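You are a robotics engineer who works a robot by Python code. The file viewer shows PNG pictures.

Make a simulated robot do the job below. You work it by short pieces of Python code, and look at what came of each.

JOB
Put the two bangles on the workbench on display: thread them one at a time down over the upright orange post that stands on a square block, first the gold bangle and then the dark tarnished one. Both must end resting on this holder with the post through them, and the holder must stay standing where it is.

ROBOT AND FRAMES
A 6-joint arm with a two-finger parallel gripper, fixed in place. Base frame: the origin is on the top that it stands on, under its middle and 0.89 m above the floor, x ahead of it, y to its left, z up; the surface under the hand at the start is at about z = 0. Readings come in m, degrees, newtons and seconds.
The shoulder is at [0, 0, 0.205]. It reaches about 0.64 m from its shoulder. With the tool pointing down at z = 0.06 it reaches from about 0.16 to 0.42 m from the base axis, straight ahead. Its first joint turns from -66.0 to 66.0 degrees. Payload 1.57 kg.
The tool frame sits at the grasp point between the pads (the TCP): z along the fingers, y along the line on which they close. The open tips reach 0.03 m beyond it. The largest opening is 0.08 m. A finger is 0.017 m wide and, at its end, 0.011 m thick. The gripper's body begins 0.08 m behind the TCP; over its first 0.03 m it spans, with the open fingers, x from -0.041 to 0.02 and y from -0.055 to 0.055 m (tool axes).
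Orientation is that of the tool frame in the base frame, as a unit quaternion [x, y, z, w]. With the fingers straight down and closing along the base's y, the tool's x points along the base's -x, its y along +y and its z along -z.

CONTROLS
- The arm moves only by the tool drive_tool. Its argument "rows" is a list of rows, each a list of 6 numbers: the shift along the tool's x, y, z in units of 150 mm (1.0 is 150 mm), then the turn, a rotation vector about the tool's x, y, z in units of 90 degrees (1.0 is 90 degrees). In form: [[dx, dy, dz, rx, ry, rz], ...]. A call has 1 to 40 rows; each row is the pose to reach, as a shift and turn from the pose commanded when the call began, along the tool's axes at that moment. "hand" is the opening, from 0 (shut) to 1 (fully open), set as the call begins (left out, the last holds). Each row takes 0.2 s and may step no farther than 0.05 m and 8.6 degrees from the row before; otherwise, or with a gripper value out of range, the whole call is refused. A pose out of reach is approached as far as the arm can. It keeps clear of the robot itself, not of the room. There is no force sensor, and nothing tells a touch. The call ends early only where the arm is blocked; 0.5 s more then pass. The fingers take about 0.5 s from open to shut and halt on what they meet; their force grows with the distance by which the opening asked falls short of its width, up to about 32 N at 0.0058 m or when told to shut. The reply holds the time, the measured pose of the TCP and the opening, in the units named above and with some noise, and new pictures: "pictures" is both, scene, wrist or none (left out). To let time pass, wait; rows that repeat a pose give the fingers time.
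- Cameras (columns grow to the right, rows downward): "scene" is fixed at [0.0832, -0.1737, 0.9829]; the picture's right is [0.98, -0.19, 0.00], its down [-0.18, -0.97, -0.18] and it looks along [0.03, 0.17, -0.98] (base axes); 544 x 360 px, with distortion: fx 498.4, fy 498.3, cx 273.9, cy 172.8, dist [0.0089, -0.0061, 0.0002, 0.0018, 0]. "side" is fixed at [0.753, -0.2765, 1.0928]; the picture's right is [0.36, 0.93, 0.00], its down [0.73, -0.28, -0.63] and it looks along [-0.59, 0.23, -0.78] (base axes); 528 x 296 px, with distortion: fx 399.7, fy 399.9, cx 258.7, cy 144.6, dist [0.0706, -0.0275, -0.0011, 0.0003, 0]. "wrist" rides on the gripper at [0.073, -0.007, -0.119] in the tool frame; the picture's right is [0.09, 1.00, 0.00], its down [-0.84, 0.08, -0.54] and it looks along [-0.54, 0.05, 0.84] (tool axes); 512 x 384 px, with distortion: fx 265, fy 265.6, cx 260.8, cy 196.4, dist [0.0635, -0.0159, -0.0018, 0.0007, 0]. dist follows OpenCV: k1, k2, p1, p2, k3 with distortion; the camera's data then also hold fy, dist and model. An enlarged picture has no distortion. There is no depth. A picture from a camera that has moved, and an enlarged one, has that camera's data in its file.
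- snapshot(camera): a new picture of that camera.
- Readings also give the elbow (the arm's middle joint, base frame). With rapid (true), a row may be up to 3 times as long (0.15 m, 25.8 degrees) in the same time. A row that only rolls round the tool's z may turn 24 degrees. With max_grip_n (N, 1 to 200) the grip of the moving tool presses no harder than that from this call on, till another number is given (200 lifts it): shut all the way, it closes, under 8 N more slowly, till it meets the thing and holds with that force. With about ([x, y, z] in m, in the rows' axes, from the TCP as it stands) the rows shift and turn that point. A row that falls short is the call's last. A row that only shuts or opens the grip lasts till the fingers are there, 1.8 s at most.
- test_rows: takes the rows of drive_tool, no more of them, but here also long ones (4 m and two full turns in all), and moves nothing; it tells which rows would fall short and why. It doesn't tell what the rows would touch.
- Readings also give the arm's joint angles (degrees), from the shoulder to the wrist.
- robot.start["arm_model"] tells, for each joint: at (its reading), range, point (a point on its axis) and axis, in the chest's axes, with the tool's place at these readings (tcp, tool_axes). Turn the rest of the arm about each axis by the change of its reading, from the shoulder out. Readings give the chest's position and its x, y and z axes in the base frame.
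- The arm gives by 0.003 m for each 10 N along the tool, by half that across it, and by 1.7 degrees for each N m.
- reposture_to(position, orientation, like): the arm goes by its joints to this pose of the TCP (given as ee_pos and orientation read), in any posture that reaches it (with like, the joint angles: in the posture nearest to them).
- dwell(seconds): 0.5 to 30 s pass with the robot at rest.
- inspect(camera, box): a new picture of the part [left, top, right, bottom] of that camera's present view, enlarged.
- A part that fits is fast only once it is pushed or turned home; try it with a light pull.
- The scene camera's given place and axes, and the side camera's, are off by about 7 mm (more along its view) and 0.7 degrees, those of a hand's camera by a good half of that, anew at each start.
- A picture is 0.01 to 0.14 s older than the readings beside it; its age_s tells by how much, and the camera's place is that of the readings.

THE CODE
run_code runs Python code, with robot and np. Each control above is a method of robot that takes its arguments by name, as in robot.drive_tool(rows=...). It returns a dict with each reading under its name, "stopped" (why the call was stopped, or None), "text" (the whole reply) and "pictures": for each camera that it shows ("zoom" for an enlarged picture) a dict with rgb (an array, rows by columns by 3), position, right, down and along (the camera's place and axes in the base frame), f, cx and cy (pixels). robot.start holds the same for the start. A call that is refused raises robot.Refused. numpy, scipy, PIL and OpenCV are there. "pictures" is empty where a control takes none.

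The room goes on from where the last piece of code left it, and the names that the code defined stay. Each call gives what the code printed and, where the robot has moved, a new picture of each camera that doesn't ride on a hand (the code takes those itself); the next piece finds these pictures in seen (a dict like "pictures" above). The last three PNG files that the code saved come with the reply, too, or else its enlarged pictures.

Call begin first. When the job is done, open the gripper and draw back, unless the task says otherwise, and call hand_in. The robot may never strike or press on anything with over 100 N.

Request:
begin()

```text
The code runs in /workdir/runs/start0.
time_s: 0.0
ee_pos: [0.1896, 0.0183, 0.2681]
orientation: [0.0, 1.0, 0.0, -0.001]
width: 0.08
joint angles: [-17.8, -6.3, 0.0, 88.4, 0.0, 97.9, 17.8]
elbow: [0.0002, -0.0013, 0.4351]
chest position: [0.0006, 0.0001, 0.2051]
chest axes: [[1.0, 0.0, 0.0], [0.0, 1.0, 0.0], [0.0, 0.0, 1.0]]
at 0 s; pictures: scene, side
```

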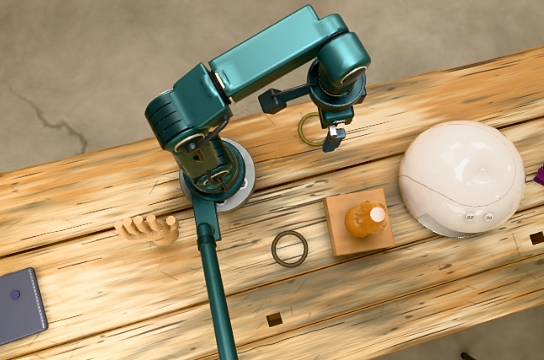

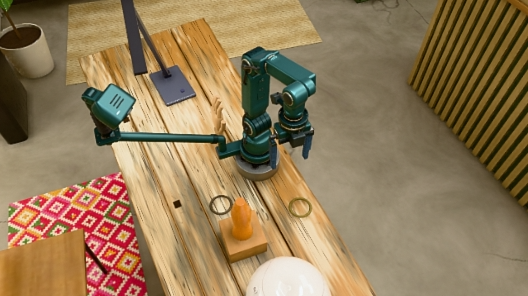

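```python
print({k:v for k,v in robot.start.items() if k not in('pictures',)})
for k,p in robot.start['pictures'].items(): print(k,{a:b for a,b in p.items() if a!='rgb'})
from PIL import Image
r=robot.inspect(camera='scene',box=[255,95,425,280])
print(r['text'])
Image.fromarray(r['pictures']['zoom']['rgb']).save('a.png')
r=robot.inspect(camera='side',box=[195,170,325,270])
Image.fromarray(r['pictures']['zoom']['rgb']).save('b.png')
r=robot.snapshot(camera='wrist')
Image.fromarray(r['pictures']['wrist']['rgb']).save('c.png')
print(r['text']);print({a:b for a,b in r['pictures']['wrist'].items() if a!='rgb'})
```

```text
{'stopped': None, 'text': 'time_s: 0.0\nee_pos: [0.1896, 0.0183, 0.2681]\norientation: [0.0, 1.0, 0.0, -0.001]\nwidth: 0.08\njoint angles: [-17.8, -6.3, 0.0, 88.4, 0.0, 97.9, 17.8]\nelbow: [0.0002, -0.0013, 0.4351]\nchest position: [0.0006, 0.0001, 0.2051]\nchest axes: [[1.0, 0.0, 0.0], [0.0, 1.0, 0.0], [0.0, 0.0, 1.0]]', 'time_s': 0.0, 'ee_pos': [0.1896, 0.0183, 0.2681], 'orientation': [0.0, 1.0, 0.0, -0.001], 'width': 0.08, 'joint angles': [-17.8, -6.3, 0.0, 88.4, 0.0, 97.9, 17.8], 'elbow': [0.0002, -0.0013, 0.4351], 'chest position': [0.0006, 0.0001, 0.2051], 'chest axes': [[1.0, 0.0, 0.0], [0.0, 1.0, 0.0], [0.0, 0.0, 1.0]], 'arm_model': {'at': [-17.8, -6.28, 0.0, 88.43, 0.0, 97.85, 17.8], 'range': [[-64.0, 64.0], [-84.0, 118.0], [0.0, 0.0], [2.0, 147.0], [-164.0, 164.0], [-115.0, 115.0], [-172.0, 172.0]], 'point': [[0.0, 0.0, -0.105], [0.0, 0.0, 0.0], [-0.0071, -0.0023, 0.0676], [-0.0014, -0.0005, 0.228], [0.0538, 0.0173, 0.2597], [0.1901, 0.0186, 0.2777], [0.1901, 0.0186, 0.2187]], 'axis': [[0.0, 0.0, -1.0], [-0.3056, 0.9522, 0.0], [0.0, 0.0, 0.0], [-0.3056, 0.9522, 0.0], [0.9432, 0.3027, 0.1367], [-0.3056, 0.9522, -0.0001], [0.0001, 0.0, -1.0]], 'slides':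 [False, False, False, False, False, False, False], 'tcp': [0.1901, 0.0186, 0.0637], 'tool_axes': [[-1.0, 0.0, -0.0001], [0.0, 1.0, 0.0], [0.0001, 0.0, -1.0]]}}
scene {'position': array([ 0.0832, -0.1737,  0.9829]), 'right': array([ 0.9826, -0.1857,  0.    ]), 'down': array([-0.1828, -0.9672, -0.1765]), 'along': array([ 0.0328,  0.1734, -0.9843]), 'f': 498.4, 'cx': 273.9, 'cy': 172.8, 'fy': 498.3, 'dist': array([ 0.0089, -0.0061,  0.0002,  0.0018,  0.    ]), 'model': 'radial', 'age_s': 0.048}
wrist {'position': array([0.1151, 0.0116, 0.3874]), 'right': array([-9.200e-02,  9.958e-01, -4.000e-04]), 'down': array([0.8369, 0.0775, 0.5419]), 'along': array([ 0.5397,  0.0495, -0.8404]), 'f': 265.0, 'cx': 260.8, 'cy': 196.4, 'fy': 265.6, 'dist': array([ 0.0635, -0.0159, -0.0018,  0.0007,  0.    ]), 'model': 'radial', 'age_s': 0.025}
side {'position': array([ 0.753 , -0.2765,  1.0928]), 'right': array([0.357 , 0.9341, 0.    ]), 'down': array([ 0.7252, -0.2772, -0.6303]), 'along': array([-0.5887,  0.225 , -0.7764]), 'f': 399.7, 'cx': 258.7, 'cy': 144.6, 'fy': 399.9, 'dist': array([ 0.0706, -0.0275, -0.0011,  0.0003,  0.    ]), 'model': 'radial', 'age_s': 0.041}
1.94 times; it has an f, cx and cy of its own
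taken
{'position': array([0.1151, 0.0116, 0.3874]), 'right': array([-9.200e-02,  9.958e-01, -4.000e-04]), 'down': array([0.8369, 0.0775, 0.5419]), 'along': array([ 0.5397,  0.0495, -0.8404]), 'f': 265.0, 'cx': 260.8, 'cy': 196.4, 'fy': 265.6, 'dist': array([ 0.0635, -0.0159, -0.0018,  0.0007,  0.    ]), 'model': 'radial', 'age_s': 0.025}
at 0 s; pictures: a.png, b.png, c.png
```

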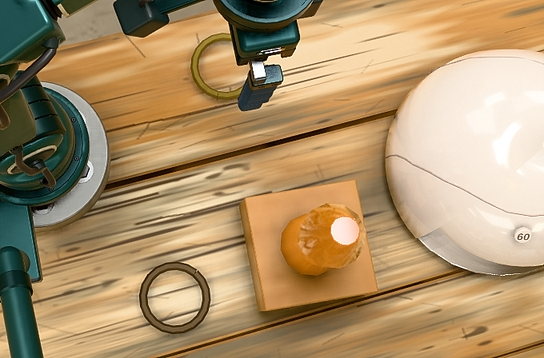

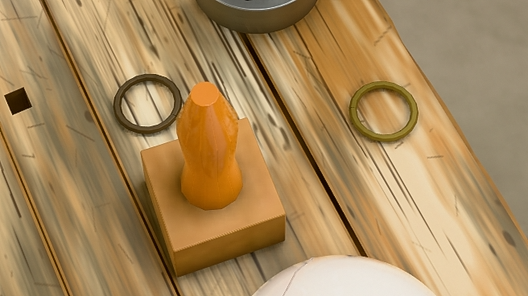

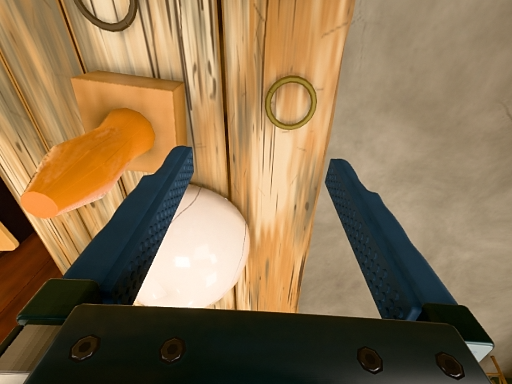

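```python
import cv2, pickle
def meta(p): return {a:b for a,b in p.items() if a!='rgb'}
def zoom(cam,box,name=None):
    r=robot.inspect(camera=cam,box=box); p=r['pictures']['zoom']
    if name: Image.fromarray(p['rgb']).save(name)
    print(cam,box,p['rgb'].shape,meta(p))
    return p
z1=zoom('scene',[315,180,410,262],'a.png')
z2=zoom('side',[205,190,280,268],'b.png')
z3=zoom('wrist',[0,50,220,240],'c.png')
```

```text
scene [315, 180, 410, 262] (358, 544, 3) {'position': array([ 0.0832, -0.1737,  0.9829]), 'right': array([ 0.9826, -0.1857,  0.    ]), 'down': array([-0.1828, -0.9672, -0.1765]), 'along': array([ 0.0328,  0.1734, -0.9843]), 'f': 2177.5, 'cx': -114.5, 'cy': -31.4, 'age_s': 0.048}
side [205, 190, 280, 268] (296, 528, 3) {'position': array([ 0.753 , -0.2765,  1.0928]), 'right': array([0.357 , 0.9341, 0.    ]), 'down': array([ 0.7252, -0.2772, -0.6303]), 'along': array([-0.5887,  0.225 , -0.7764]), 'f': 1530.1, 'cx': 325.7, 'cy': -173.5, 'age_s': 0.041}
wrist [0, 50, 220, 240] (384, 512, 3) {'position': array([0.1151, 0.0116, 0.3874]), 'right': array([-9.200e-02,  9.958e-01, -4.000e-04]), 'down': array([0.8369, 0.0775, 0.5419]), 'along': array([ 0.5397,  0.0495, -0.8404]), 'f': 545.8, 'cx': 522.8, 'cy': 294.5, 'age_s': 0.025}
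at 0 s; pictures: a.png, b.png, c.png
```

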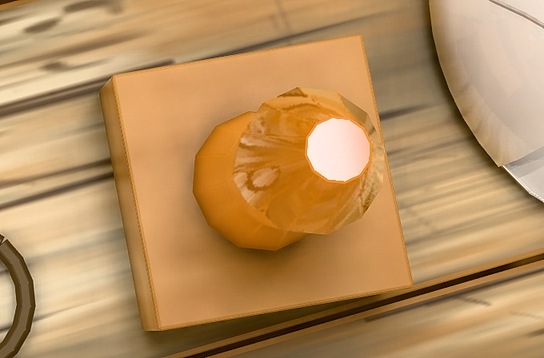

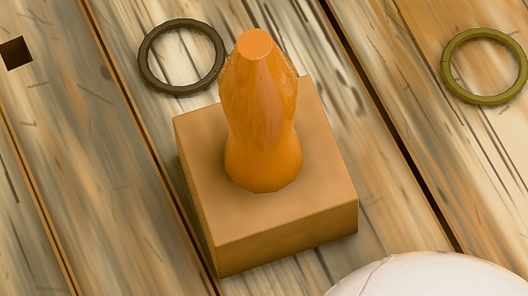

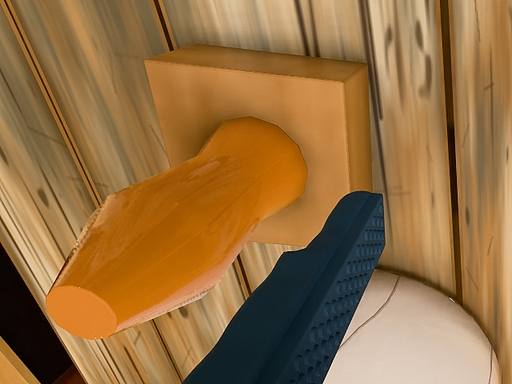

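```python
from scipy.spatial.transform import Rotation as Rot
from scipy.optimize import least_squares
def ray(p,u,v):
    f=p['f'];fy=p.get('fy',f)
    x=(u-p['cx'])/f;y=(v-p['cy'])/fy
    if p.get('dist') is not None:
        K=np.array([[f,0,p['cx']],[0,fy,p['cy']],[0,0,1]])
        x,y=cv2.undistortPoints(np.array([[[u,v]]],float),K,np.array(p['dist'],float))[0,0]
    d=np.array(p['right'])*x+np.array(p['down'])*y+np.array(p['along'])
    return np.array(p['position']),d/np.linalg.norm(d)
def onz(p,u,v,z):
    o,d=ray(p,u,v);return o+d*(z-o[2])/d[2]
def proj(p,X):
    X=np.atleast_2d(X)-np.array(p['position'])
    c=np.stack([X@np.array(p['right']),X@np.array(p['down']),X@np.array(p['along'])],1)
    K=np.array([[p['f'],0,p['cx']],[0,p.get('fy',p['f']),p['cy']],[0,0,1]])
    d=np.array(p['dist'],float) if p.get('dist') is not None else np.zeros(5)
    return cv2.projectPoints(c,np.zeros(3),np.zeros(3),K,d)[0][:,0]
def tri(*obs):
    A=np.zeros((3,3));b=np.zeros(3);R=[]
    for p,u,v in obs:
        o,d=ray(p,u,v);M=np.eye(3)-np.outer(d,d);A+=M;b+=M@o;R.append((o,M))
    X=np.linalg.solve(A,b)
    return X,[round(float(np.linalg.norm(M@(X-o))),4) for o,M in R]
np.set_printoptions(precision=4,suppress=True)
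print('top',tri((z1,338,150),(z2,254,44),(z3,81,312)))
print('top',tri((z1,338,150),(z3,81,312)))
print('top',tri((z2,254,44),(z3,81,312)))
print('blk -x+y',tri((z1,112,76),(z2,310,76),(z3,345,82)))
print('blk -x-y',tri((z1,160,330),(z2,173,117),(z3,145,60)))
print('blk +x-y',tri((z1,412,286),(z2,215,248)))
print('blk +x+y',tri((z1,361,36),(z2,358,199)))
print('blk -x+y bottom',tri((z1,100,91),(z3,368,63)))
S=robot.start['pictures']
print('gold',tri((S['side'],300,207.5),(S['wrist'],291,102)), onz(S['wrist'],291,102,0.004))
print('dark',tri((S['side'],220.5,205),(S['scene'],289.5,248.5)), onz(S['scene'],289.5,248.5,0.004))
z4=zoom('wrist',[251,68,331,136],'a.png')
z5=zoom('scene',[262,222,318,276],'b.png')
z6=zoom('side',[280,190,322,226],'c.png')
```

```text
top (array([ 0.2477, -0.1351,  0.224 ]), [0.0047, 0.0015, 0.006])
top (array([ 0.2466, -0.1352,  0.2255]), [0.0053, 0.0053])
top (array([ 0.2454, -0.1365,  0.2221]), [0.0035, 0.0035])
blk -x+y (array([ 0.1959, -0.0783,  0.0636]), [0.005, 0.0022, 0.007])
blk -x-y (array([ 0.1935, -0.186 ,  0.0671]), [0.0047, 0.0022, 0.0065])
blk +x-y (array([ 0.3045, -0.1869,  0.0648]), [0.0019, 0.0019])
blk +x+y (array([ 0.3067, -0.0797,  0.0669]), [0.0012, 0.0012])
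blk -x+y bottom (array([ 0.1926, -0.0778,  0.0233]), [0.0058, 0.0058])
gold (array([ 0.2049,  0.0664, -0.0012]), [0.0042, 0.0042]) [0.2025 0.0616 0.004 ]
dark (array([ 0.1171, -0.1569,  0.0127]), [0.0031, 0.0031]) [ 0.1178 -0.1536  0.004 ]
wrist [251, 68, 331, 136] (384, 512, 3) {'position': array([0.1151, 0.0116, 0.3874]), 'right': array([-0.092 ,  0.9958, -0.0004]), 'down': array([0.8369, 0.0775, 0.5419]), 'along': array([ 0.5397,  0.0495, -0.8404]), 'f': 1532.4, 'cx': 82.9, 'cy': 728.9, 'age_s': 0.025}
scene [262, 222, 318, 276] (358, 544, 3) {'position': array([ 0.0832, -0.1737,  0.9829]), 'right': array([ 0.9826, -0.1857,  0.    ]), 'down': array([-0.1828, -0.9672, -0.1765]), 'along': array([ 0.0328,  0.1734, -0.9843]), 'f': 3308.7, 'cx': 165.4, 'cy': -326.7, 'age_s': 0.048}
side [280, 190, 322, 226] (296, 528, 3) {'position': array([ 0.753 , -0.2765,  1.0928]), 'right': array([0.357 , 0.9341, 0.    ]), 'down': array([ 0.7252, -0.2772, -0.6303]), 'along': array([-0.5887,  0.225 , -0.7764]), 'f': 3302.3, 'cx': -84.6, 'cy': -374.4, 'age_s': 0.041}
at 0 s; pictures: a.png, b.png, c.png
```

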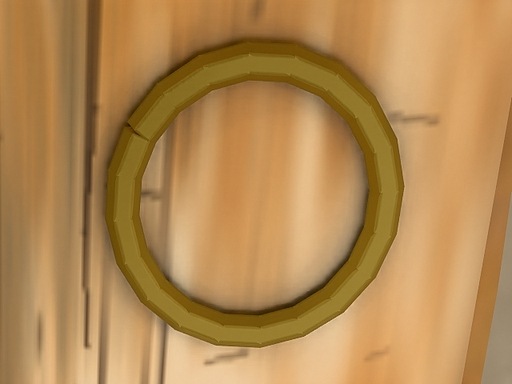

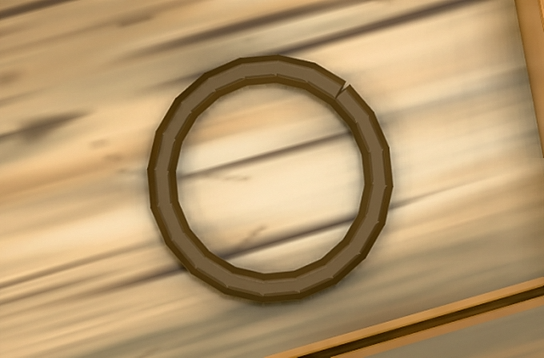

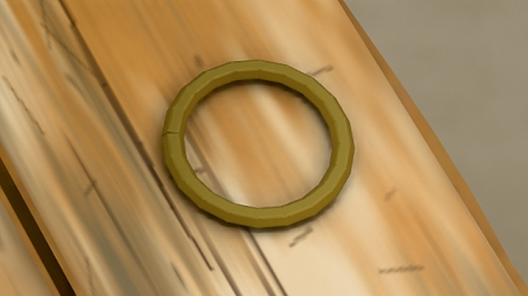

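```python
R0=np.diag([-1.,1,-1])
def Ry(yaw,tilt=0): # yaw about base z; tilt about tool y
    return Rot.from_euler('z',yaw,degrees=True).as_matrix()@R0@Rot.from_euler('y',tilt,degrees=True).as_matrix()
cmd={'p':np.array([0.1901,0.0186,0.2687]),'R':R0.copy()}
def mkrows(p,R,step=0.03,ang=7.0,hold=0):
    dp=cmd['R'].T@(np.array(p)-cmd['p']); rv=Rot.from_matrix(cmd['R'].T@R).as_rotvec(degrees=True)
    n=int(max(1,np.ceil(np.linalg.norm(dp)/step),np.ceil(np.linalg.norm(rv)/ang)))
    rows=[list(np.r_[dp*k/n/0.15,rv*k/n/90]) for k in range(1,n+1)]
    return [[float(a) for a in r] for r in rows+[rows[-1]]*hold]
def pose(r): return np.array(r['ee_pos']),Rot.from_quat(r['orientation']).as_matrix()
def move(p,R=None,step=0.03,ang=7.0,hold=1,quiet=False,**kw):
    global last
    if R is None:R=cmd['R']
    rows=mkrows(p,R,step,ang,hold)
    r=robot.drive_tool(rows=rows,**kw); last=r
    cmd['p']=np.array(p,float);cmd['R']=R.copy()
    q,Q=pose(r)
    e=Rot.from_matrix(Q@R.T).as_rotvec(degrees=True)
    if not quiet or r['stopped']: print('pos',q,'err mm',np.round((q-cmd['p'])*1000,1),'rot err',np.round(e,2),'w',r['width'],'J',r['joint angles'],'stop',r['stopped'])
    if r['stopped']: print(r['text']); raise RuntimeError('stopped')
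    return r
def test(p,R):
    print(robot.test_rows(rows=mkrows(p,R,0.05,8.5))['text'])
views=[]
def view(name=None):
    r=robot.dwell(seconds=0.5); 
    s=robot.snapshot(camera='wrist'); p=s['pictures']['wrist']
    p['tcp'],p['R']=pose(r); p['cp']=cmd['p'].copy(); p['cR']=cmd['R'].copy(); p['w']=r['width']
    views.append(p)
    if name: Image.fromarray(p['rgb']).save(name)
    return p
for P,y in [((0.19,0.0186,0.31),0),((0.22,-0.06,0.31),0),((0.25,-0.135,0.31),0),((0.2,-0.13,0.31),-40),((0.118,-0.154,0.031),-50),((0.203,0.063,0.031),0),((0.25,-0.135,0.19),0)]:
    print(P,y);test(P,Ry(y))
view()
move((0.19,0.0186,0.31),R0)
view('a.png')
print(meta(views[-1]))
```

```text
(0.19, 0.0186, 0.31) 0
every row is in reach
(0.22, -0.06, 0.31) 0
every row is in reach
(0.25, -0.135, 0.31) 0
would fall short: row 4 (row 4: joint 5 at its end (1 is at the shoulder); short by 0.028 m and 0.0 degrees; no clear posture reaches the last pose from here; it does with the tool turned by [0.0, -15.0, 0.0] degrees about the base axes)
(0.2, -0.13, 0.31) -40
every row is in reach
(0.118, -0.154, 0.031) -50
every row is in reach
(0.203, 0.063, 0.031) 0
every row is in reach
(0.25, -0.135, 0.19) 0
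every row is in reach
pos [0.1901 0.0177 0.3103] err mm [ 0.1 -0.9  0.3] rot err [0.   0.11 0.  ] w 0.08 J [-17.8, -2.1, 0.0, 70.9, 0.0, 111.1, 17.8] stop None
{'position': array([0.1157, 0.0121, 0.4298]), 'right': array([-0.0935,  0.9957,  0.0005]), 'down': array([0.8372, 0.0783, 0.5412]), 'along': array([ 0.5388,  0.051 , -0.8409]), 'f': 265.0, 'cx': 260.8, 'cy': 196.4, 'fy': 265.6, 'dist': array([ 0.0635, -0.0159, -0.0018,  0.0007,  0.    ]), 'model': 'radial', 'age_s': 0.054, 'tcp': array([0.1901, 0.0177, 0.3102]), 'R': array([[-1.   ,  0.   , -0.002],
       [ 0.   ,  1.   ,  0.   ],
       [ 0.002,  0.   , -1.   ]]), 'cp': array([0.19  , 0.0186, 0.31  ]), 'cR': array([[-1.,  0.,  0.],
       [ 0.,  1.,  0.],
       [ 0.,  0., -1.]]), 'w': 0.08}
at 2 s; pictures: scene, side, a.png
```

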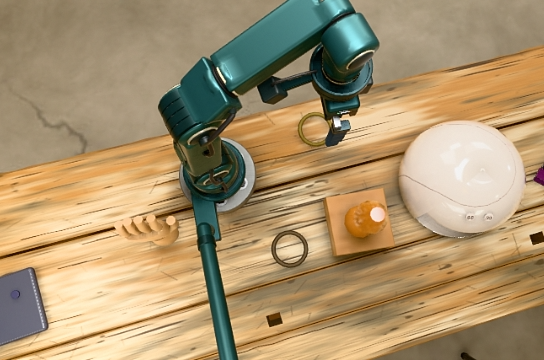

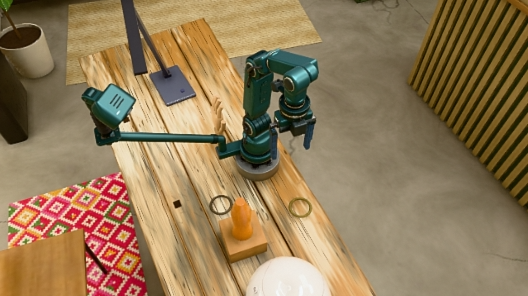

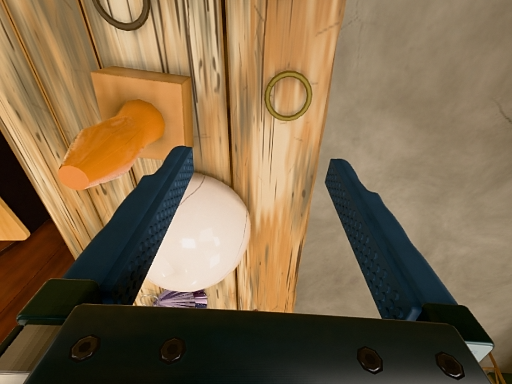

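```python
for z in (0.26,0.27,0.28,0.29):
    print(z,end=' ');test((0.248,-0.135,z),Ry(0))
move((0.2,-0.05,0.30),Ry(0)); view()
move((0.19,-0.11,0.30),Ry(-30)); view('a.png')
move((0.19,-0.11,0.30),Ry(20)); view('b.png')
move((0.22,-0.04,0.29),Ry(-60)); view('c.png')
```

```text
0.26 every row is in reach
0.27 every row is in reach
0.28 every row is in reach
0.29 every row is in reach
pos [ 0.2018 -0.0498  0.3005] err mm [1.8 0.2 0.5] rot err [0.11 0.11 0.  ] w 0.08 J [2.6, 0.8, 0.0, 71.0, 0.1, 108.3, -2.6] stop None
pos [ 0.1918 -0.1087  0.3003] err mm [1.8 1.3 0.3] rot err [ 0.22 -0.06  0.09] w 0.08 J [19.7, 4.6, 0.0, 66.4, 0.2, 109.0, 10.3] stop None
pos [ 0.1915 -0.1084  0.3004] err mm [1.5 1.6 0.4] rot err [ 0.23  0.04 -0.08] w 0.08 J [19.6, 4.6, 0.0, 66.5, 0.1, 109.1, -39.6] stop None
pos [ 0.2205 -0.0403  0.2894] err mm [ 0.5 -0.3 -0.6] rot err [ 0.16  0.04 -0.  ] w 0.08 J [0.2, 4.5, 0.0, 69.8, 0.2, 105.8, 59.7] stop None
at 11 s; pictures: scene, side, a.png, b.png, c.png
```

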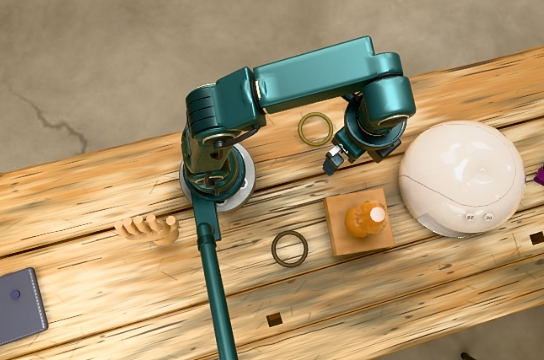

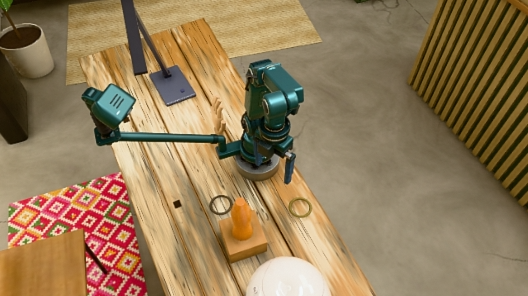

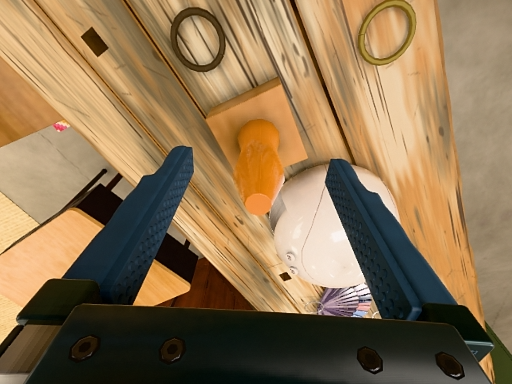

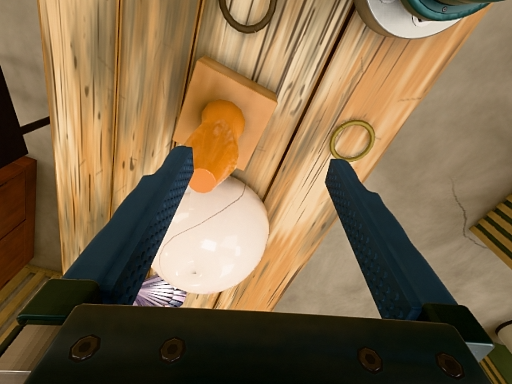

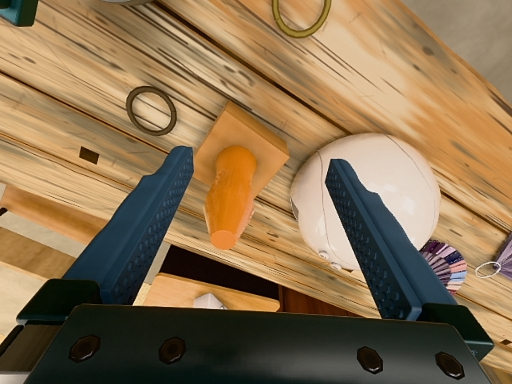

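```python
move((0.22,0.02,0.2),Ry(-75)); view('a.png')
move((0.203,0.063,0.16),Ry(-30)); view()
move((0.22,0.063,0.16),Ry(45)); view()
move((0.22,0.063,0.16),Ry(80)); view('b.png')
move((0.203,0.063,0.12),Ry(20)); view()
move((0.203,0.063,0.09),Ry(0)); view('c.png')
```

```text
pos [0.2212 0.019  0.2002] err mm [ 1.2 -1.   0.2] rot err [-0.05 -0.25 -0.05] w 0.08 J [-15.8, -0.3, 0.0, 102.4, -0.1, 77.6, 90.8] stop None
pos [0.2028 0.0649 0.1579] err mm [-0.2  1.9 -2.1] rot err [ 0.22 -0.06 -0.02] w 0.08 J [-28.2, -0.2, 0.0, 114.8, 0.1, 65.3, 58.2] stop None
pos [0.2206 0.0621 0.1598] err mm [ 0.6 -0.9 -0.2] rot err [-0.04  0.11  0.03] w 0.08 J [-25.9, 4.0, 0.0, 109.5, 0.1, 66.5, -19.2] stop None
pos [0.2208 0.0633 0.1588] err mm [ 0.8  0.3 -1.2] rot err [0.   0.   0.02] w 0.08 J [-26.2, 4.0, 0.0, 109.6, 0.1, 66.5, -53.9] stop None
pos [0.204  0.0626 0.1187] err mm [ 1.  -0.4 -1.3] rot err [ 0.11  0.02 -0.08] w 0.08 J [-28.0, 4.1, 0.0, 122.2, 0.0, 53.7, 8.2] stop None
pos [0.2031 0.0617 0.0908] err mm [ 0.1 -1.3  0.8] rot err [-0.11  0.11  0.  ] w 0.08 J [-28.1, 8.5, 0.0, 127.0, -0.1, 44.6, 28.2] stop None
at 25 s; pictures: scene, side, a.png, b.png, c.png
```

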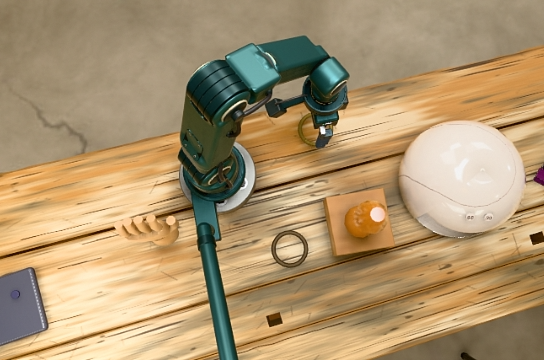

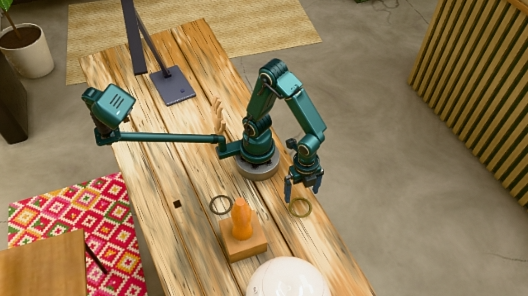

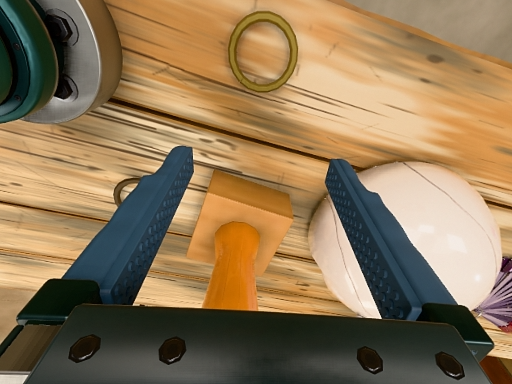

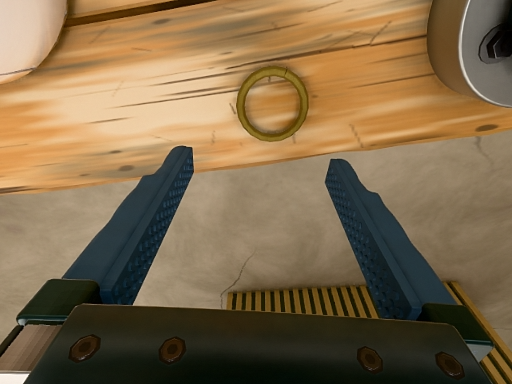

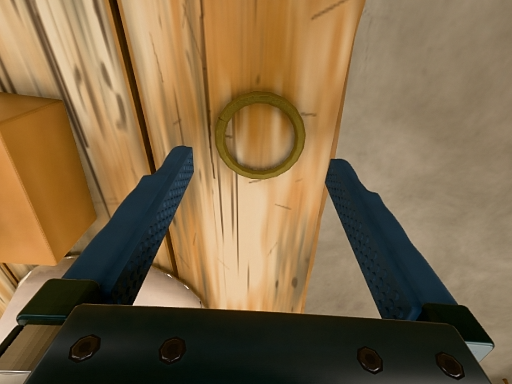

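```python
# nominal hand-eye
def camR(p): return np.stack([p['right'],p['down'],p['along']],1)
ts=np.array([v['R'].T@(v['position']-v['tcp']) for v in views]); print(ts.mean(0),ts.std(0))
Rs=Rot.from_matrix([v['R'].T@camR(v) for v in views]); Rhe=Rs.mean().as_matrix(); the=ts.mean(0); print(Rhe)
fmask=np.full((384,512),255,np.uint8)
cv2.fillPoly(fmask,[np.array([[0,384],[0,330],[40,270],[130,175],[172,138],[200,140],[200,185],[145,298],[368,308],[318,185],[322,152],[350,150],[385,188],[465,295],[512,340],[512,384]])],0)
def ortho(p,z=0,x0=-0.0,x1=0.5,y0=-0.35,y1=0.14,res=0.0008,mask=None):
    xs=np.arange(x0,x1,res);ys=np.arange(y1,y0,-res)
    X,Y=np.meshgrid(xs,ys);P=np.stack([X.ravel(),Y.ravel(),np.full(X.size,z)],1)
    c=(P-p['position'])@camR(p); x=c[:,0]/c[:,2];y=c[:,1]/c[:,2]
    r2=x*x+y*y
    ok=(c[:,2]>0.01)&(r2<1.8)
    if p.get('dist') is not None:
        k1,k2,p1,p2,k3=p['dist']; g=1+k1*r2+k2*r2*r2
        x,y=x*g+2*p1*x*y+p2*(r2+2*x*x),y*g+p1*(r2+2*y*y)+2*p2*x*y
    u=np.where(ok,x*p['f']+p['cx'],-10).reshape(X.shape).astype(np.float32);v=np.where(ok,y*p.get('fy',p['f'])+p['cy'],-10).reshape(X.shape).astype(np.float32)
    im=cv2.remap(p['rgb'],u,v,cv2.INTER_CUBIC)
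    m=cv2.remap(mask if mask is not None else np.full(p['rgb'].shape[:2],255,np.uint8),u,v,cv2.INTER_NEAREST)
    return im,m,u,v
sift=cv2.SIFT_create(contrastThreshold=0.015)
F=[]
for v in views:
    im,m,U,V=ortho(v,mask=fmask); m=cv2.erode(m,np.ones((9,9),np.uint8))
    k,d=sift.detectAndCompute(cv2.cvtColor(im,cv2.COLOR_RGB2GRAY),m)
    xy=np.array([a.pt for a in k],np.float32)
    uv=np.stack([cv2.remap(U,xy[:,:1],xy[:,1:],cv2.INTER_LINEAR)[:,0],cv2.remap(V,xy[:,:1],xy[:,1:],cv2.INTER_LINEAR)[:,0]],1)
    F.append((xy,uv,d))
M=[];bf=cv2.BFMatcher()
for i in range(len(views)):
  for j in range(i+1,len(views)):
    mm=[a for a,b in bf.knnMatch(F[i][2],F[j][2],k=2) if a.distance<0.75*b.distance]
    mm=[a for a in mm if np.linalg.norm(F[i][0][a.queryIdx]-F[j][0][a.trainIdx])<25]
    if len(mm)<12: continue
    A=np.array([F[i][0][a.queryIdx] for a in mm]);B=np.array([F[j][0][a.trainIdx] for a in mm])
    H,inl=cv2.findHomography(A,B,cv2.RANSAC,1.5)
    if H is None: continue
    mm=[a for a,o in zip(mm,inl[:,0]) if o]
    if len(mm)>=10: M.append((i,j,np.array([F[i][1][a.queryIdx] for a in mm]),np.array([F[j][1][a.trainIdx] for a in mm])))
print(len(M),[(i,j,len(a)) for i,j,a,b in M])
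```

```text
[ 0.0745 -0.0068 -0.1194] [0.0007 0.0011 0.0009]
[[ 0.0923 -0.8363 -0.5405]
 [ 0.9957  0.0775  0.0502]
 [-0.0001 -0.5428  0.8399]]
66 [(0, 1, 128), (0, 2, 91), (0, 3, 50), (0, 4, 69), (0, 5, 40), (0, 6, 35), (0, 7, 59), (0, 8, 28), (0, 9, 34), (0, 10, 24), (0, 11, 28), (1, 2, 107), (1, 3, 64), (1, 4, 74), (1, 5, 59), (1, 6, 36), (1, 7, 46), (1, 8, 34), (1, 9, 31), (1, 10, 26), (1, 11, 27), (2, 3, 73), (2, 4, 88), (2, 5, 43), (2, 6, 34), (2, 7, 41), (2, 8, 24), (2, 9, 29), (2, 10, 16), (2, 11, 18), (3, 4, 83), (3, 5, 87), (3, 6, 60), (3, 7, 36), (3, 8, 29), (3, 9, 18), (3, 10, 25), (3, 11, 21), (4, 5, 46), (4, 6, 34), (4, 7, 38), (4, 8, 13), (4, 9, 27), (4, 10, 20), (4, 11, 18), (5, 6, 92), (5, 7, 47), (5, 8, 24), (5, 9, 16), (5, 10, 24), (5, 11, 16), (6, 7, 48), (6, 8, 31), (6, 9, 36), (6, 10, 31), (6, 11, 23), (7, 8, 28), (7, 9, 35), (7, 10, 34), (7, 11, 44), (8, 9, 39), (8, 10, 43), (8, 11, 31), (9, 10, 23), (9, 11, 25), (10, 11, 57)]
at 25 s; pictures: none, as the robot has not moved
```

```python
W=robot.start['pictures']['wrist']
Kw=np.array([[W['f'],0,W['cx']],[0,W['fy'],W['cy']],[0,0,1]])
def und(uv):
    n=cv2.undistortPointsIter(np.array(uv,float).reshape(-1,1,2),Kw,np.array(W['dist']),None,None,(3,50,1e-9))[:,0]; return np.c_[n,np.ones(len(n))]
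MM=[(i,j,und(a),und(b)) for i,j,a,b in M]
def base_pose(v):
    # mean of two readings
    R2=camR(v)@Rhe.T; u,s,vt=np.linalg.svd(R2); R2=u@vt
    p2=v['position']-R2@the
    return (v['tcp']+p2)/2, Rot.from_matrix([v['R'],R2]).mean().as_matrix()
BP=[base_pose(v) for v in views]
def cams(x):
    Rh=Rhe@Rot.from_rotvec(x[3:6]).as_matrix(); th=the+x[:3]; out=[]
    for k,(p,R) in enumerate(BP):
        e=x[7+6*k:13+6*k]; R_=Rot.from_rotvec(e[3:]).as_matrix()@R
        out.append((p+e[:3]+R_@th,R_@Rh))
    return out
def res(x,zs=0.01):
    C=cams(x);r=[]
    for i,j,a,b in MM:
        for (i_,j_,a_,b_) in((i,j,a,b),(j,i,b,a)):
            d=a_@C[i_][1].T;P=C[i_][0]+d*((x[6]-C[i_][0][2])/d[:,2:]); c=(P-C[j_][0])@C[j_][1]
            r.append(((c[:,:2]/c[:,2:]-b_[:,:2])*265/1.0).ravel())
    e=x[7:].reshape(-1,6)
    r+= [(e[:,:3]/0.0007).ravel(),(e[:,3:]/np.radians(0.1)).ravel(),x[:3]/0.004,x[3:6]/np.radians(0.4),[x[6]/zs]]
    return np.concatenate(r)
for zs in (0.01,0.0001):
    sol=least_squares(res,np.zeros(7+6*len(views)),loss='soft_l1',x_scale=0.001,args=(zs,))
    x=sol.x; print('dt',x[:3]*1000,'drot',np.degrees(x[3:6]),'z',x[6]*1000,'rms',np.median(np.abs(sol.fun)),sol.cost)
    print(np.sqrt(np.diag(np.linalg.inv(sol.jac.T@sol.jac)))[:7]*1000)
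print(np.c_[x[7:].reshape(-1,6)[:,:3]*1000,np.degrees(x[7:].reshape(-1,6)[:,3:])].round(2))
for k,v in enumerate(views): print(((BP[k][0]+x[7+6*k:10+6*k]-v['cp'])*1000).round(1),((v['tcp']-v['cp'])*1000).round(1))
```

```text
dt [-3.3287 -0.1341  0.2495] drot [0.0998 0.1393 0.0043] z 2.7867045716273076 rms 0.16432677610589655 658.1536518180561
[0.479  0.452  3.7513 0.9308 2.059  2.9467 3.8545]
dt [-3.3158 -0.1483  2.8952] drot [0.0999 0.1405 0.0035] z 0.0015802610093226521 rms 0.16424309764676903 658.391111228678
[0.4804 0.4514 1.0163 0.9313 2.0631 2.9523 0.1   ]
[[ 0.71  0.47  0.23  0.03 -0.05  0.02]
 [ 0.43  0.24 -0.23  0.03 -0.06 -0.04]
 [-0.17  0.73 -0.09 -0.   -0.03  0.04]
 [ 0.27 -0.79 -0.41 -0.06 -0.02  0.04]
 [-0.31 -0.44 -0.36 -0.12 -0.02  0.05]
 [-0.15 -0.44  0.63 -0.08 -0.03  0.01]
 [-0.29  0.8  -0.48  0.01 -0.03 -0.05]
 [-0.   -0.58  0.19  0.01  0.08 -0.04]
 [-0.16 -0.13  0.12  0.03  0.03 -0.06]
 [ 0.12 -0.17  1.06 -0.06  0.14 -0.03]
 [-0.11 -0.11  0.38 -0.04  0.08  0.01]
 [-0.11  0.65 -1.15 -0.04  0.05  0.05]]
[ 0.2  0.1 -0.4] [-0.5 -0.4 -0.6]
[ 0.5 -0.  -0. ] [ 0.1 -0.9  0.2]
[ 1.2  1.2 -0.2] [1.6 0.3 0.5]
[ 1.1  0.1 -0.3] [1.5 1.6 0.4]
[ 0.7  0.6 -0.2] [1.5 1.6 0.4]
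[ 0.6 -0.4 -0.5] [ 0.6 -0.2 -0.6]
[-0.  -0.  -0.3] [ 1.1 -0.9  0.1]
[ 0.1  0.6 -1.1] [-0.2  2.1 -2.1]
[ 0.4 -0.3 -0.3] [ 0.7 -0.9 -0.2]
[ 0.2  0.7 -0.5] [ 0.8  0.3 -1.2]
[ 0.8 -0.6  0.1] [ 1.  -0.5 -1.2]
[-0.1 -0.4  0.1] [ 0.  -1.3  0.8]
at 25 s; pictures: none, as the robot has not moved
```

```python
xs_=x.copy(); Rh=Rhe@Rot.from_rotvec(x[3:6]).as_matrix(); th=the+x[:3]; print(th)
def setcam(p,pos,R):
    q=dict(p);q['position']=pos;q['right'],q['down'],q['along']=R.T;return q
CV=[setcam(v,*c) for v,c in zip(views,cams(x))]
def fix(p,tcp=None,R=None):
    tcp=cmd['p'] if tcp is None else tcp; R=cmd['R'] if R is None else R
    return setcam(p,tcp+R@th,R@Rh)
def tool(p): return setcam(p,th,Rh)
zl=zoom('wrist',[150,135,230,195],'a.png'); zr=zoom('wrist',[300,145,380,205],'b.png')
zg=zoom('wrist',[190,80,330,185],'c.png')
```

```text
[ 0.0712 -0.0069 -0.1165]
wrist [150, 135, 230, 195] (384, 512, 3) {'position': array([0.1288, 0.0557, 0.2113]), 'right': array([-0.0917,  0.9958, -0.0014]), 'down': array([0.8374, 0.0779, 0.541 ]), 'along': array([ 0.5389,  0.0485, -0.841 ]), 'f': 1705.6, 'cx': 707.6, 'cy': 392.1, 'age_s': 0.044}
wrist [300, 145, 380, 205] (384, 512, 3) {'position': array([0.1288, 0.0557, 0.2113]), 'right': array([-0.0917,  0.9958, -0.0014]), 'down': array([0.8374, 0.0779, 0.541 ]), 'along': array([ 0.5389,  0.0485, -0.841 ]), 'f': 1707.9, 'cx': -249.1, 'cy': 328.7, 'age_s': 0.044}
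wrist [190, 80, 330, 185] (384, 512, 3) {'position': array([0.1288, 0.0557, 0.2113]), 'right': array([-0.0917,  0.9958, -0.0014]), 'down': array([0.8374, 0.0779, 0.541 ]), 'along': array([ 0.5389,  0.0485, -0.841 ]), 'f': 973.4, 'cx': 258.9, 'cy': 423.0, 'age_s': 0.044}
at 25 s; pictures: a.png, b.png, c.png
```

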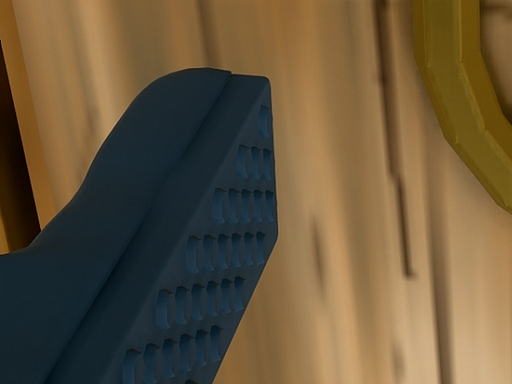

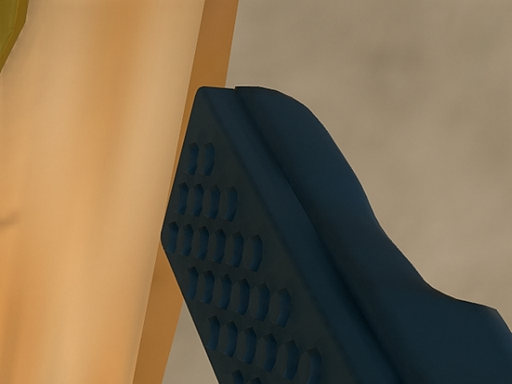

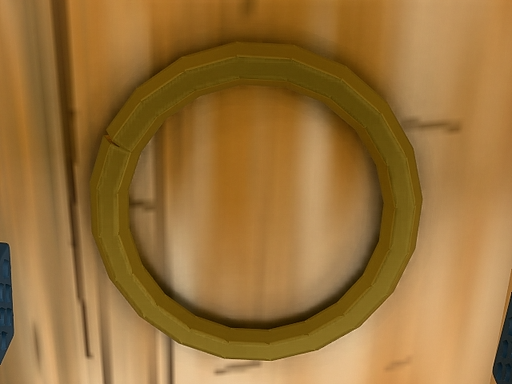

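```python
def ony(p,u,v,y):
    o,d=ray(p,u,v);return o+d*(y-o[1])/d[1]
print('L',ony(tool(zl),269,78,-0.04),ony(tool(zl),277,236,-0.04))
print('R',ony(tool(zr),199,88,0.04),ony(tool(zr),161,238,0.04))
# width-consistency: find tool z where the gap is 0.08
for a,b in (((269,78),(199,88)),((277,236),(161,238))):
    for z in (0.026,0.028,0.03,0.032):
        L=onz(tool(zl),*a,z);R_=onz(tool(zr),*b,z);print(z,L,R_,R_[1]-L[1])
def fit_torus(obs,x0,freez=False,z=None):
    # obs: list of (cam, pts) silhouette points (inner or outer): distance of ray to centre circle = r
    t=np.linspace(0,2*np.pi,1440,endpoint=False)
    rays=[ray(c,*q) for c,pts in obs for q in pts]
    O=np.array([r[0] for r in rays]);D=np.array([r[1] for r in rays])
    def f(a):
        zz=a[4] if freez else (a[3] if z is None else z)
        C=np.c_[a[0]+a[2]*np.cos(t),a[1]+a[2]*np.sin(t),np.full(len(t),zz)]
        V=C[None]-O[:,None];dist=np.linalg.norm(np.cross(V,D[:,None]),axis=2).min(1)
        return (dist-a[3])*1000
    s=least_squares(f,x0,x_scale=0.001,loss='soft_l1',f_scale=0.3);return s.x,np.abs(s.fun).mean()
c=setcam(zg,*cams(xs_)[11])
pts=[(90,190),(423,200),(255,42),(260,360),(140,85),(375,88),(378,312),(140,310),(129,200),(384,200),(258,84),(258,328),(168,118),(350,122),(346,292),(168,292)]
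print(fit_torus([(c,pts)],[0.203,0.063,0.032,0.004]))
c=setcam(z4,*cams(xs_)[0])
pts=[(107,200),(404,188),(255,40),(255,348),(139,200),(369,190),(255,81),(255,311)]
print(fit_torus([(c,pts)],[0.203,0.063,0.032,0.004]))
```

```text
L [ 0.0092 -0.04    0.0263] [-0.0068 -0.04    0.0265]
R [0.0098 0.04   0.0255] [-0.0058  0.04    0.0254]
0.026 [ 0.0093 -0.0399  0.026 ] [0.0096 0.0402 0.026 ] 0.08007191184750273
0.028 [ 0.0085 -0.0404  0.028 ] [0.0087 0.0408 0.028 ] 0.08119553087624992
0.03 [ 0.0076 -0.0408  0.03  ] [0.0079 0.0415 0.03  ] 0.08231914990499711
0.032 [ 0.0067 -0.0413  0.032 ] [0.007  0.0421 0.032 ] 0.0834427689337443
0.026 [-0.0065 -0.0399  0.026 ] [-0.0062  0.0402  0.026 ] 0.08009006710076266
0.028 [-0.0076 -0.0403  0.028 ] [-0.0072  0.0409  0.028 ] 0.08121394089535175
0.03 [-0.0087 -0.0408  0.03  ] [-0.0083  0.0415  0.03  ] 0.08233781468994086
0.032 [-0.0098 -0.0413  0.032 ] [-0.0094  0.0422  0.032 ] 0.08346168848452995
(array([0.2077, 0.0626, 0.0318, 0.0041]), np.float64(0.18361027102445016))
(array([0.2079, 0.0626, 0.0317, 0.0042]), np.float64(0.21663539027220172))
at 25 s; pictures: none, as the robot has not moved
```

```python
def crop(p,c,h=60,s=4):
    u,v=int(c[0])-h,int(c[1])-h
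    A=np.array([[s,0,-u*s+(s-1)/2],[0,s,-v*s+(s-1)/2]],float)
    return cv2.warpAffine(p['rgb'],A,(2*h*s,2*h*s),flags=cv2.INTER_CUBIC),A
top=np.array([0.25,-0.135,0.222]);ims=[];AA=[]
for k in range(6):
    c=proj(CV[k],top)[0];im,A=crop(CV[k],c,40,4);ims.append(im);AA.append(A)
Image.fromarray(np.vstack([np.hstack(ims[:3]),np.hstack(ims[3:])])).save('a.png')
```

```text
at 25 s; pictures: a.png
```

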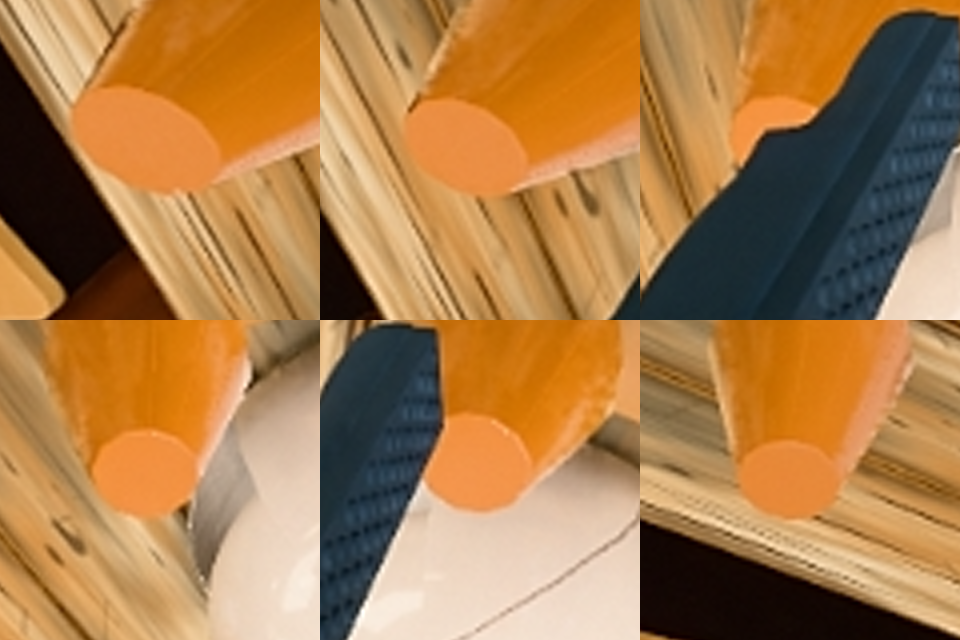

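```python
pk={0:(146,140),1:(467-320,147),3:(145,474-320),4:(477-320,463-320),5:(790-640,480-320)}
obs=[]
for k,q in pk.items():
    uv=(np.array(q)-AA[k][:,2])/4;obs.append((CV[k],*uv))
top,e=tri(*obs);print(top,e)
def circ(c,r,n=72):
    t=np.linspace(0,2*np.pi,n);return np.c_[c[0]+r*np.cos(t),c[1]+r*np.sin(t),np.full(n,c[2])]
def draw(im,A,p,P,col):
    uv=proj(p,P)@A[:,:2].T+A[:,2];cv2.polylines(im,[np.round(uv*16).astype(np.int32)],False,col,1,cv2.LINE_AA,4)
ims=[]
for k in (0,1,3,5):
    c=proj(CV[k],[top[0],top[1],0.15])[0];im,A=crop(CV[k],c,80,3)
    draw(im,A,CV[k],circ(top,0.0115),(0,0,255))
    draw(im,A,CV[k],circ([top[0],top[1],0.165],0.0275),(0,255,0))
    draw(im,A,CV[k],circ([top[0],top[1],0.06],0.029),(0,255,255))
    ims.append(im)
Image.fromarray(np.vstack([np.hstack(ims[:2]),np.hstack(ims[2:])])).save('a.png')
```

```text
[ 0.2471 -0.1379  0.2202] [0.0003, 0.0002, 0.0002, 0.0004, 0.0005]
at 25 s; pictures: a.png
```

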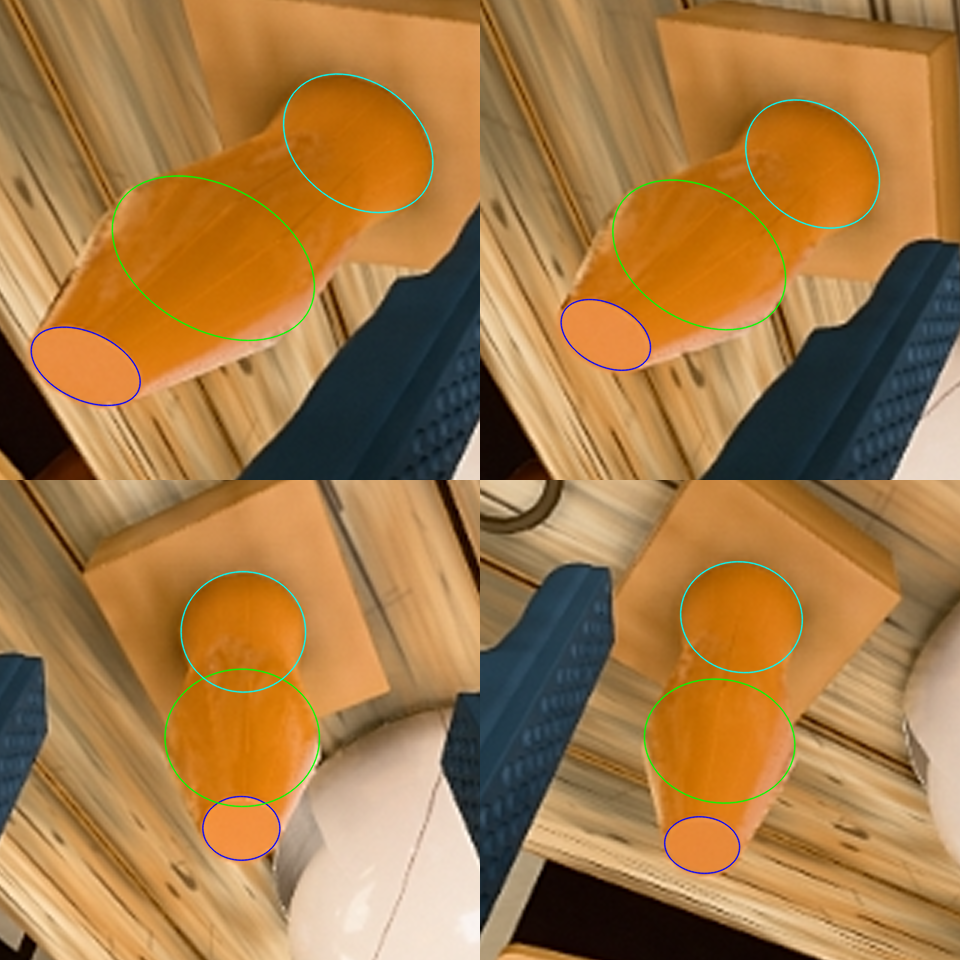

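```python
move((0.21,0.063,0.19),Ry(-30))
Rt=Ry(-75,-35);print(Rt[:,2],Rt@Rh[:,2])
test((0.21,0.02,0.17),Rt)
```

```text
pos [0.21   0.0623 0.192 ] err mm [ 0.  -0.7  2. ] rot err [ 0.08 -0.14  0.09] w 0.08 J [-27.4, -0.3, 0.0, 105.4, -0.1, 74.8, 57.3] stop None
[ 0.1485 -0.554  -0.8192] [ 0.2897 -0.8786 -0.3797]
every row is in reach
at 27 s; pictures: scene, side
```

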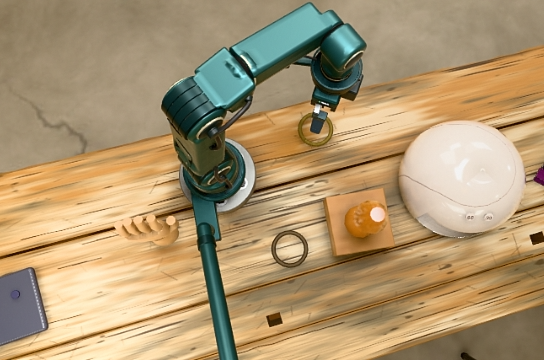

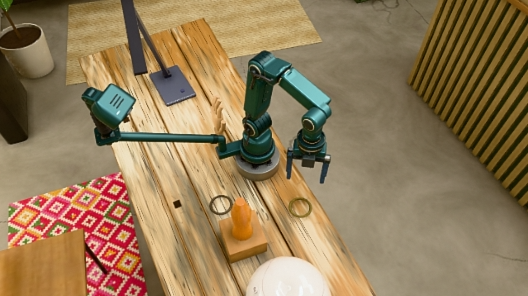

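```python
move((0.21,0.0,0.185),Rt,ang=6)
v=view('a.png'); zp=fix(zoom('wrist',[170,130,370,310],'b.png'))
```

```text
pos [0.21   0.0005 0.1847] err mm [ 0.   0.5 -0.3] rot err [-0.03 -0.07 -0.07] w 0.08 J [-43.0, 0.8, 0.0, 123.2, -31.4, 76.5, 131.3] stop None
wrist [170, 130, 370, 310] (384, 512, 3) {'position': array([0.1694, 0.122 , 0.2413]), 'right': array([ 0.9425,  0.3297, -0.0539]), 'down': array([ 0.1724, -0.3418,  0.9239]), 'along': array([ 0.2861, -0.8801, -0.379 ]), 'f': 570.8, 'cx': 236.8, 'cy': 141.9, 'age_s': 0.05}
at 30 s; pictures: scene, side, a.png, b.png
```

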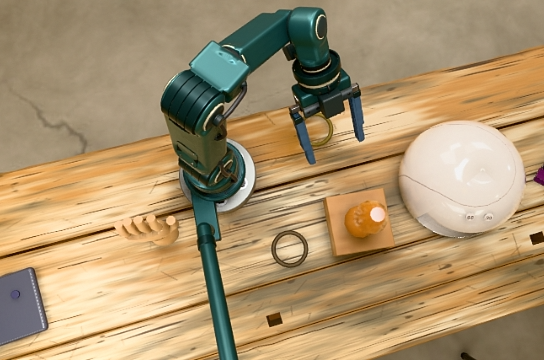

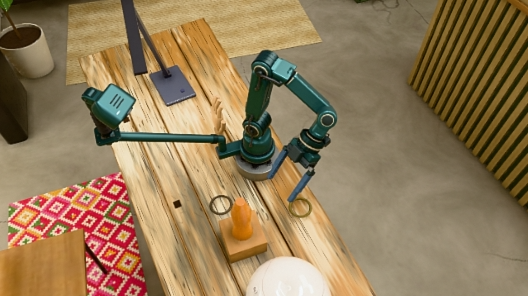

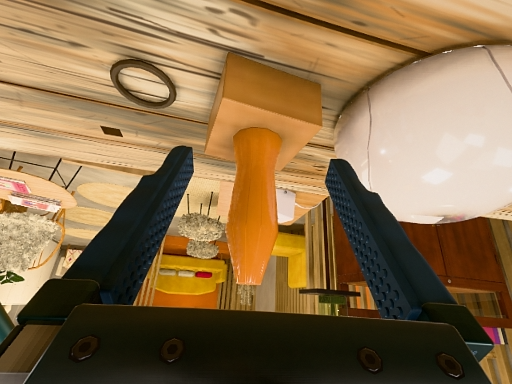

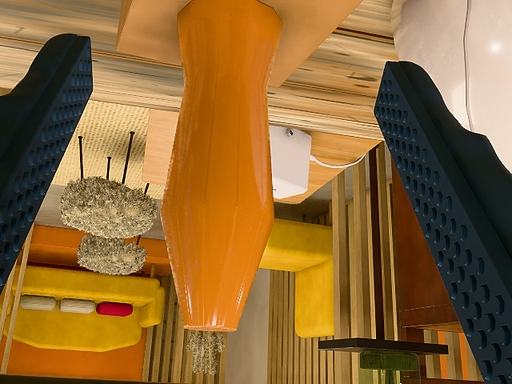

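```python
def rz(p,u,v,ax=top):
    o,d=ray(p,u,v);t=((ax[:2]-o[:2])@d[:2])/(d[:2]@d[:2]);X=o+t*d
    n=np.array([-d[1],d[0]]);n/=np.linalg.norm(n)
    return round(float((X[:2]-ax[:2])@n)*1000,1),round(float(X[2])*1000,1)
for q in [(184,326),(237,329),(161,212),(274,219),(184,88),(267,92),(178,18),(282,24),(172,160),(271,160)]: print(q,rz(zp,*q))
zb=fix(zoom('wrist',[212,200,296,263],'a.png'))
```

```text
(184, 326) (-10.8, 220.0)
(237, 329) (13.0, 220.0)
(161, 212) (-26.2, 169.2)
(274, 219) (28.1, 169.1)
(184, 88) (-21.1, 101.8)
(267, 92) (22.6, 100.9)
(178, 18) (-28.0, 59.9)
(282, 24) (29.5, 59.0)
(172, 160) (-23.5, 142.3)
(271, 160) (25.8, 139.0)
wrist [212, 200, 296, 263] (384, 512, 3) {'position': array([0.1694, 0.122 , 0.2413]), 'right': array([ 0.9425,  0.3297, -0.0539]), 'down': array([ 0.1724, -0.3418,  0.9239]), 'along': array([ 0.2861, -0.8801, -0.379 ]), 'f': 1617.9, 'cx': 297.3, 'cy': -21.2, 'age_s': 0.05}
at 30 s; pictures: a.png
```

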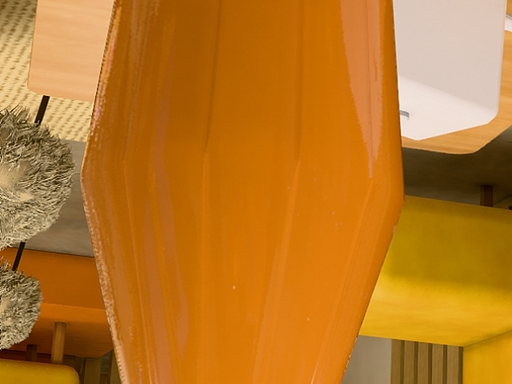

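```python
print(rz(zb,80,178),rz(zb,404,198))
G=np.array([0.2078,0.0626])
move((0.208,0.0626,0.17),Ry(0),ang=6)
move((*G,0.07),Ry(0))
move((*G,0.047),Ry(0),step=0.01,hold=2)
v=view('a.png'); zg=fix(zoom('wrist',[170,85,350,220],'b.png'))
```

```text
(-26.6, 169.3) (28.3, 169.2)
pos [0.2081 0.0622 0.1702] err mm [ 0.1 -0.4  0.2] rot err [ 0.11 -0.23 -0.34] w 0.08 J [-27.5, 0.1, 0.0, 111.2, 0.0, 68.5, 27.7] stop None
pos [0.2069 0.0635 0.0696] err mm [-0.9  0.9 -0.4] rot err [0.23 0.   0.11] w 0.08 J [-27.7, 13.1, 0.0, 128.5, 0.1, 38.4, 27.5] stop None
pos [0.2063 0.0627 0.047 ] err mm [-1.5  0.1  0. ] rot err [0.23 0.   0.11] w 0.08 J [-27.5, 17.8, 0.0, 130.8, 0.1, 31.3, 27.3] stop None
wrist [170, 85, 350, 220] (384, 512, 3) {'position': array([0.1333, 0.0558, 0.1668]), 'right': array([-0.0929,  0.9957,  0.0027]), 'down': array([0.8361, 0.0765, 0.5433]), 'along': array([ 0.5408,  0.0527, -0.8396]), 'f': 759.0, 'cx': 258.3, 'cy': 315.3, 'age_s': 0.045}
at 36 s; pictures: scene, side, a.png, b.png
```

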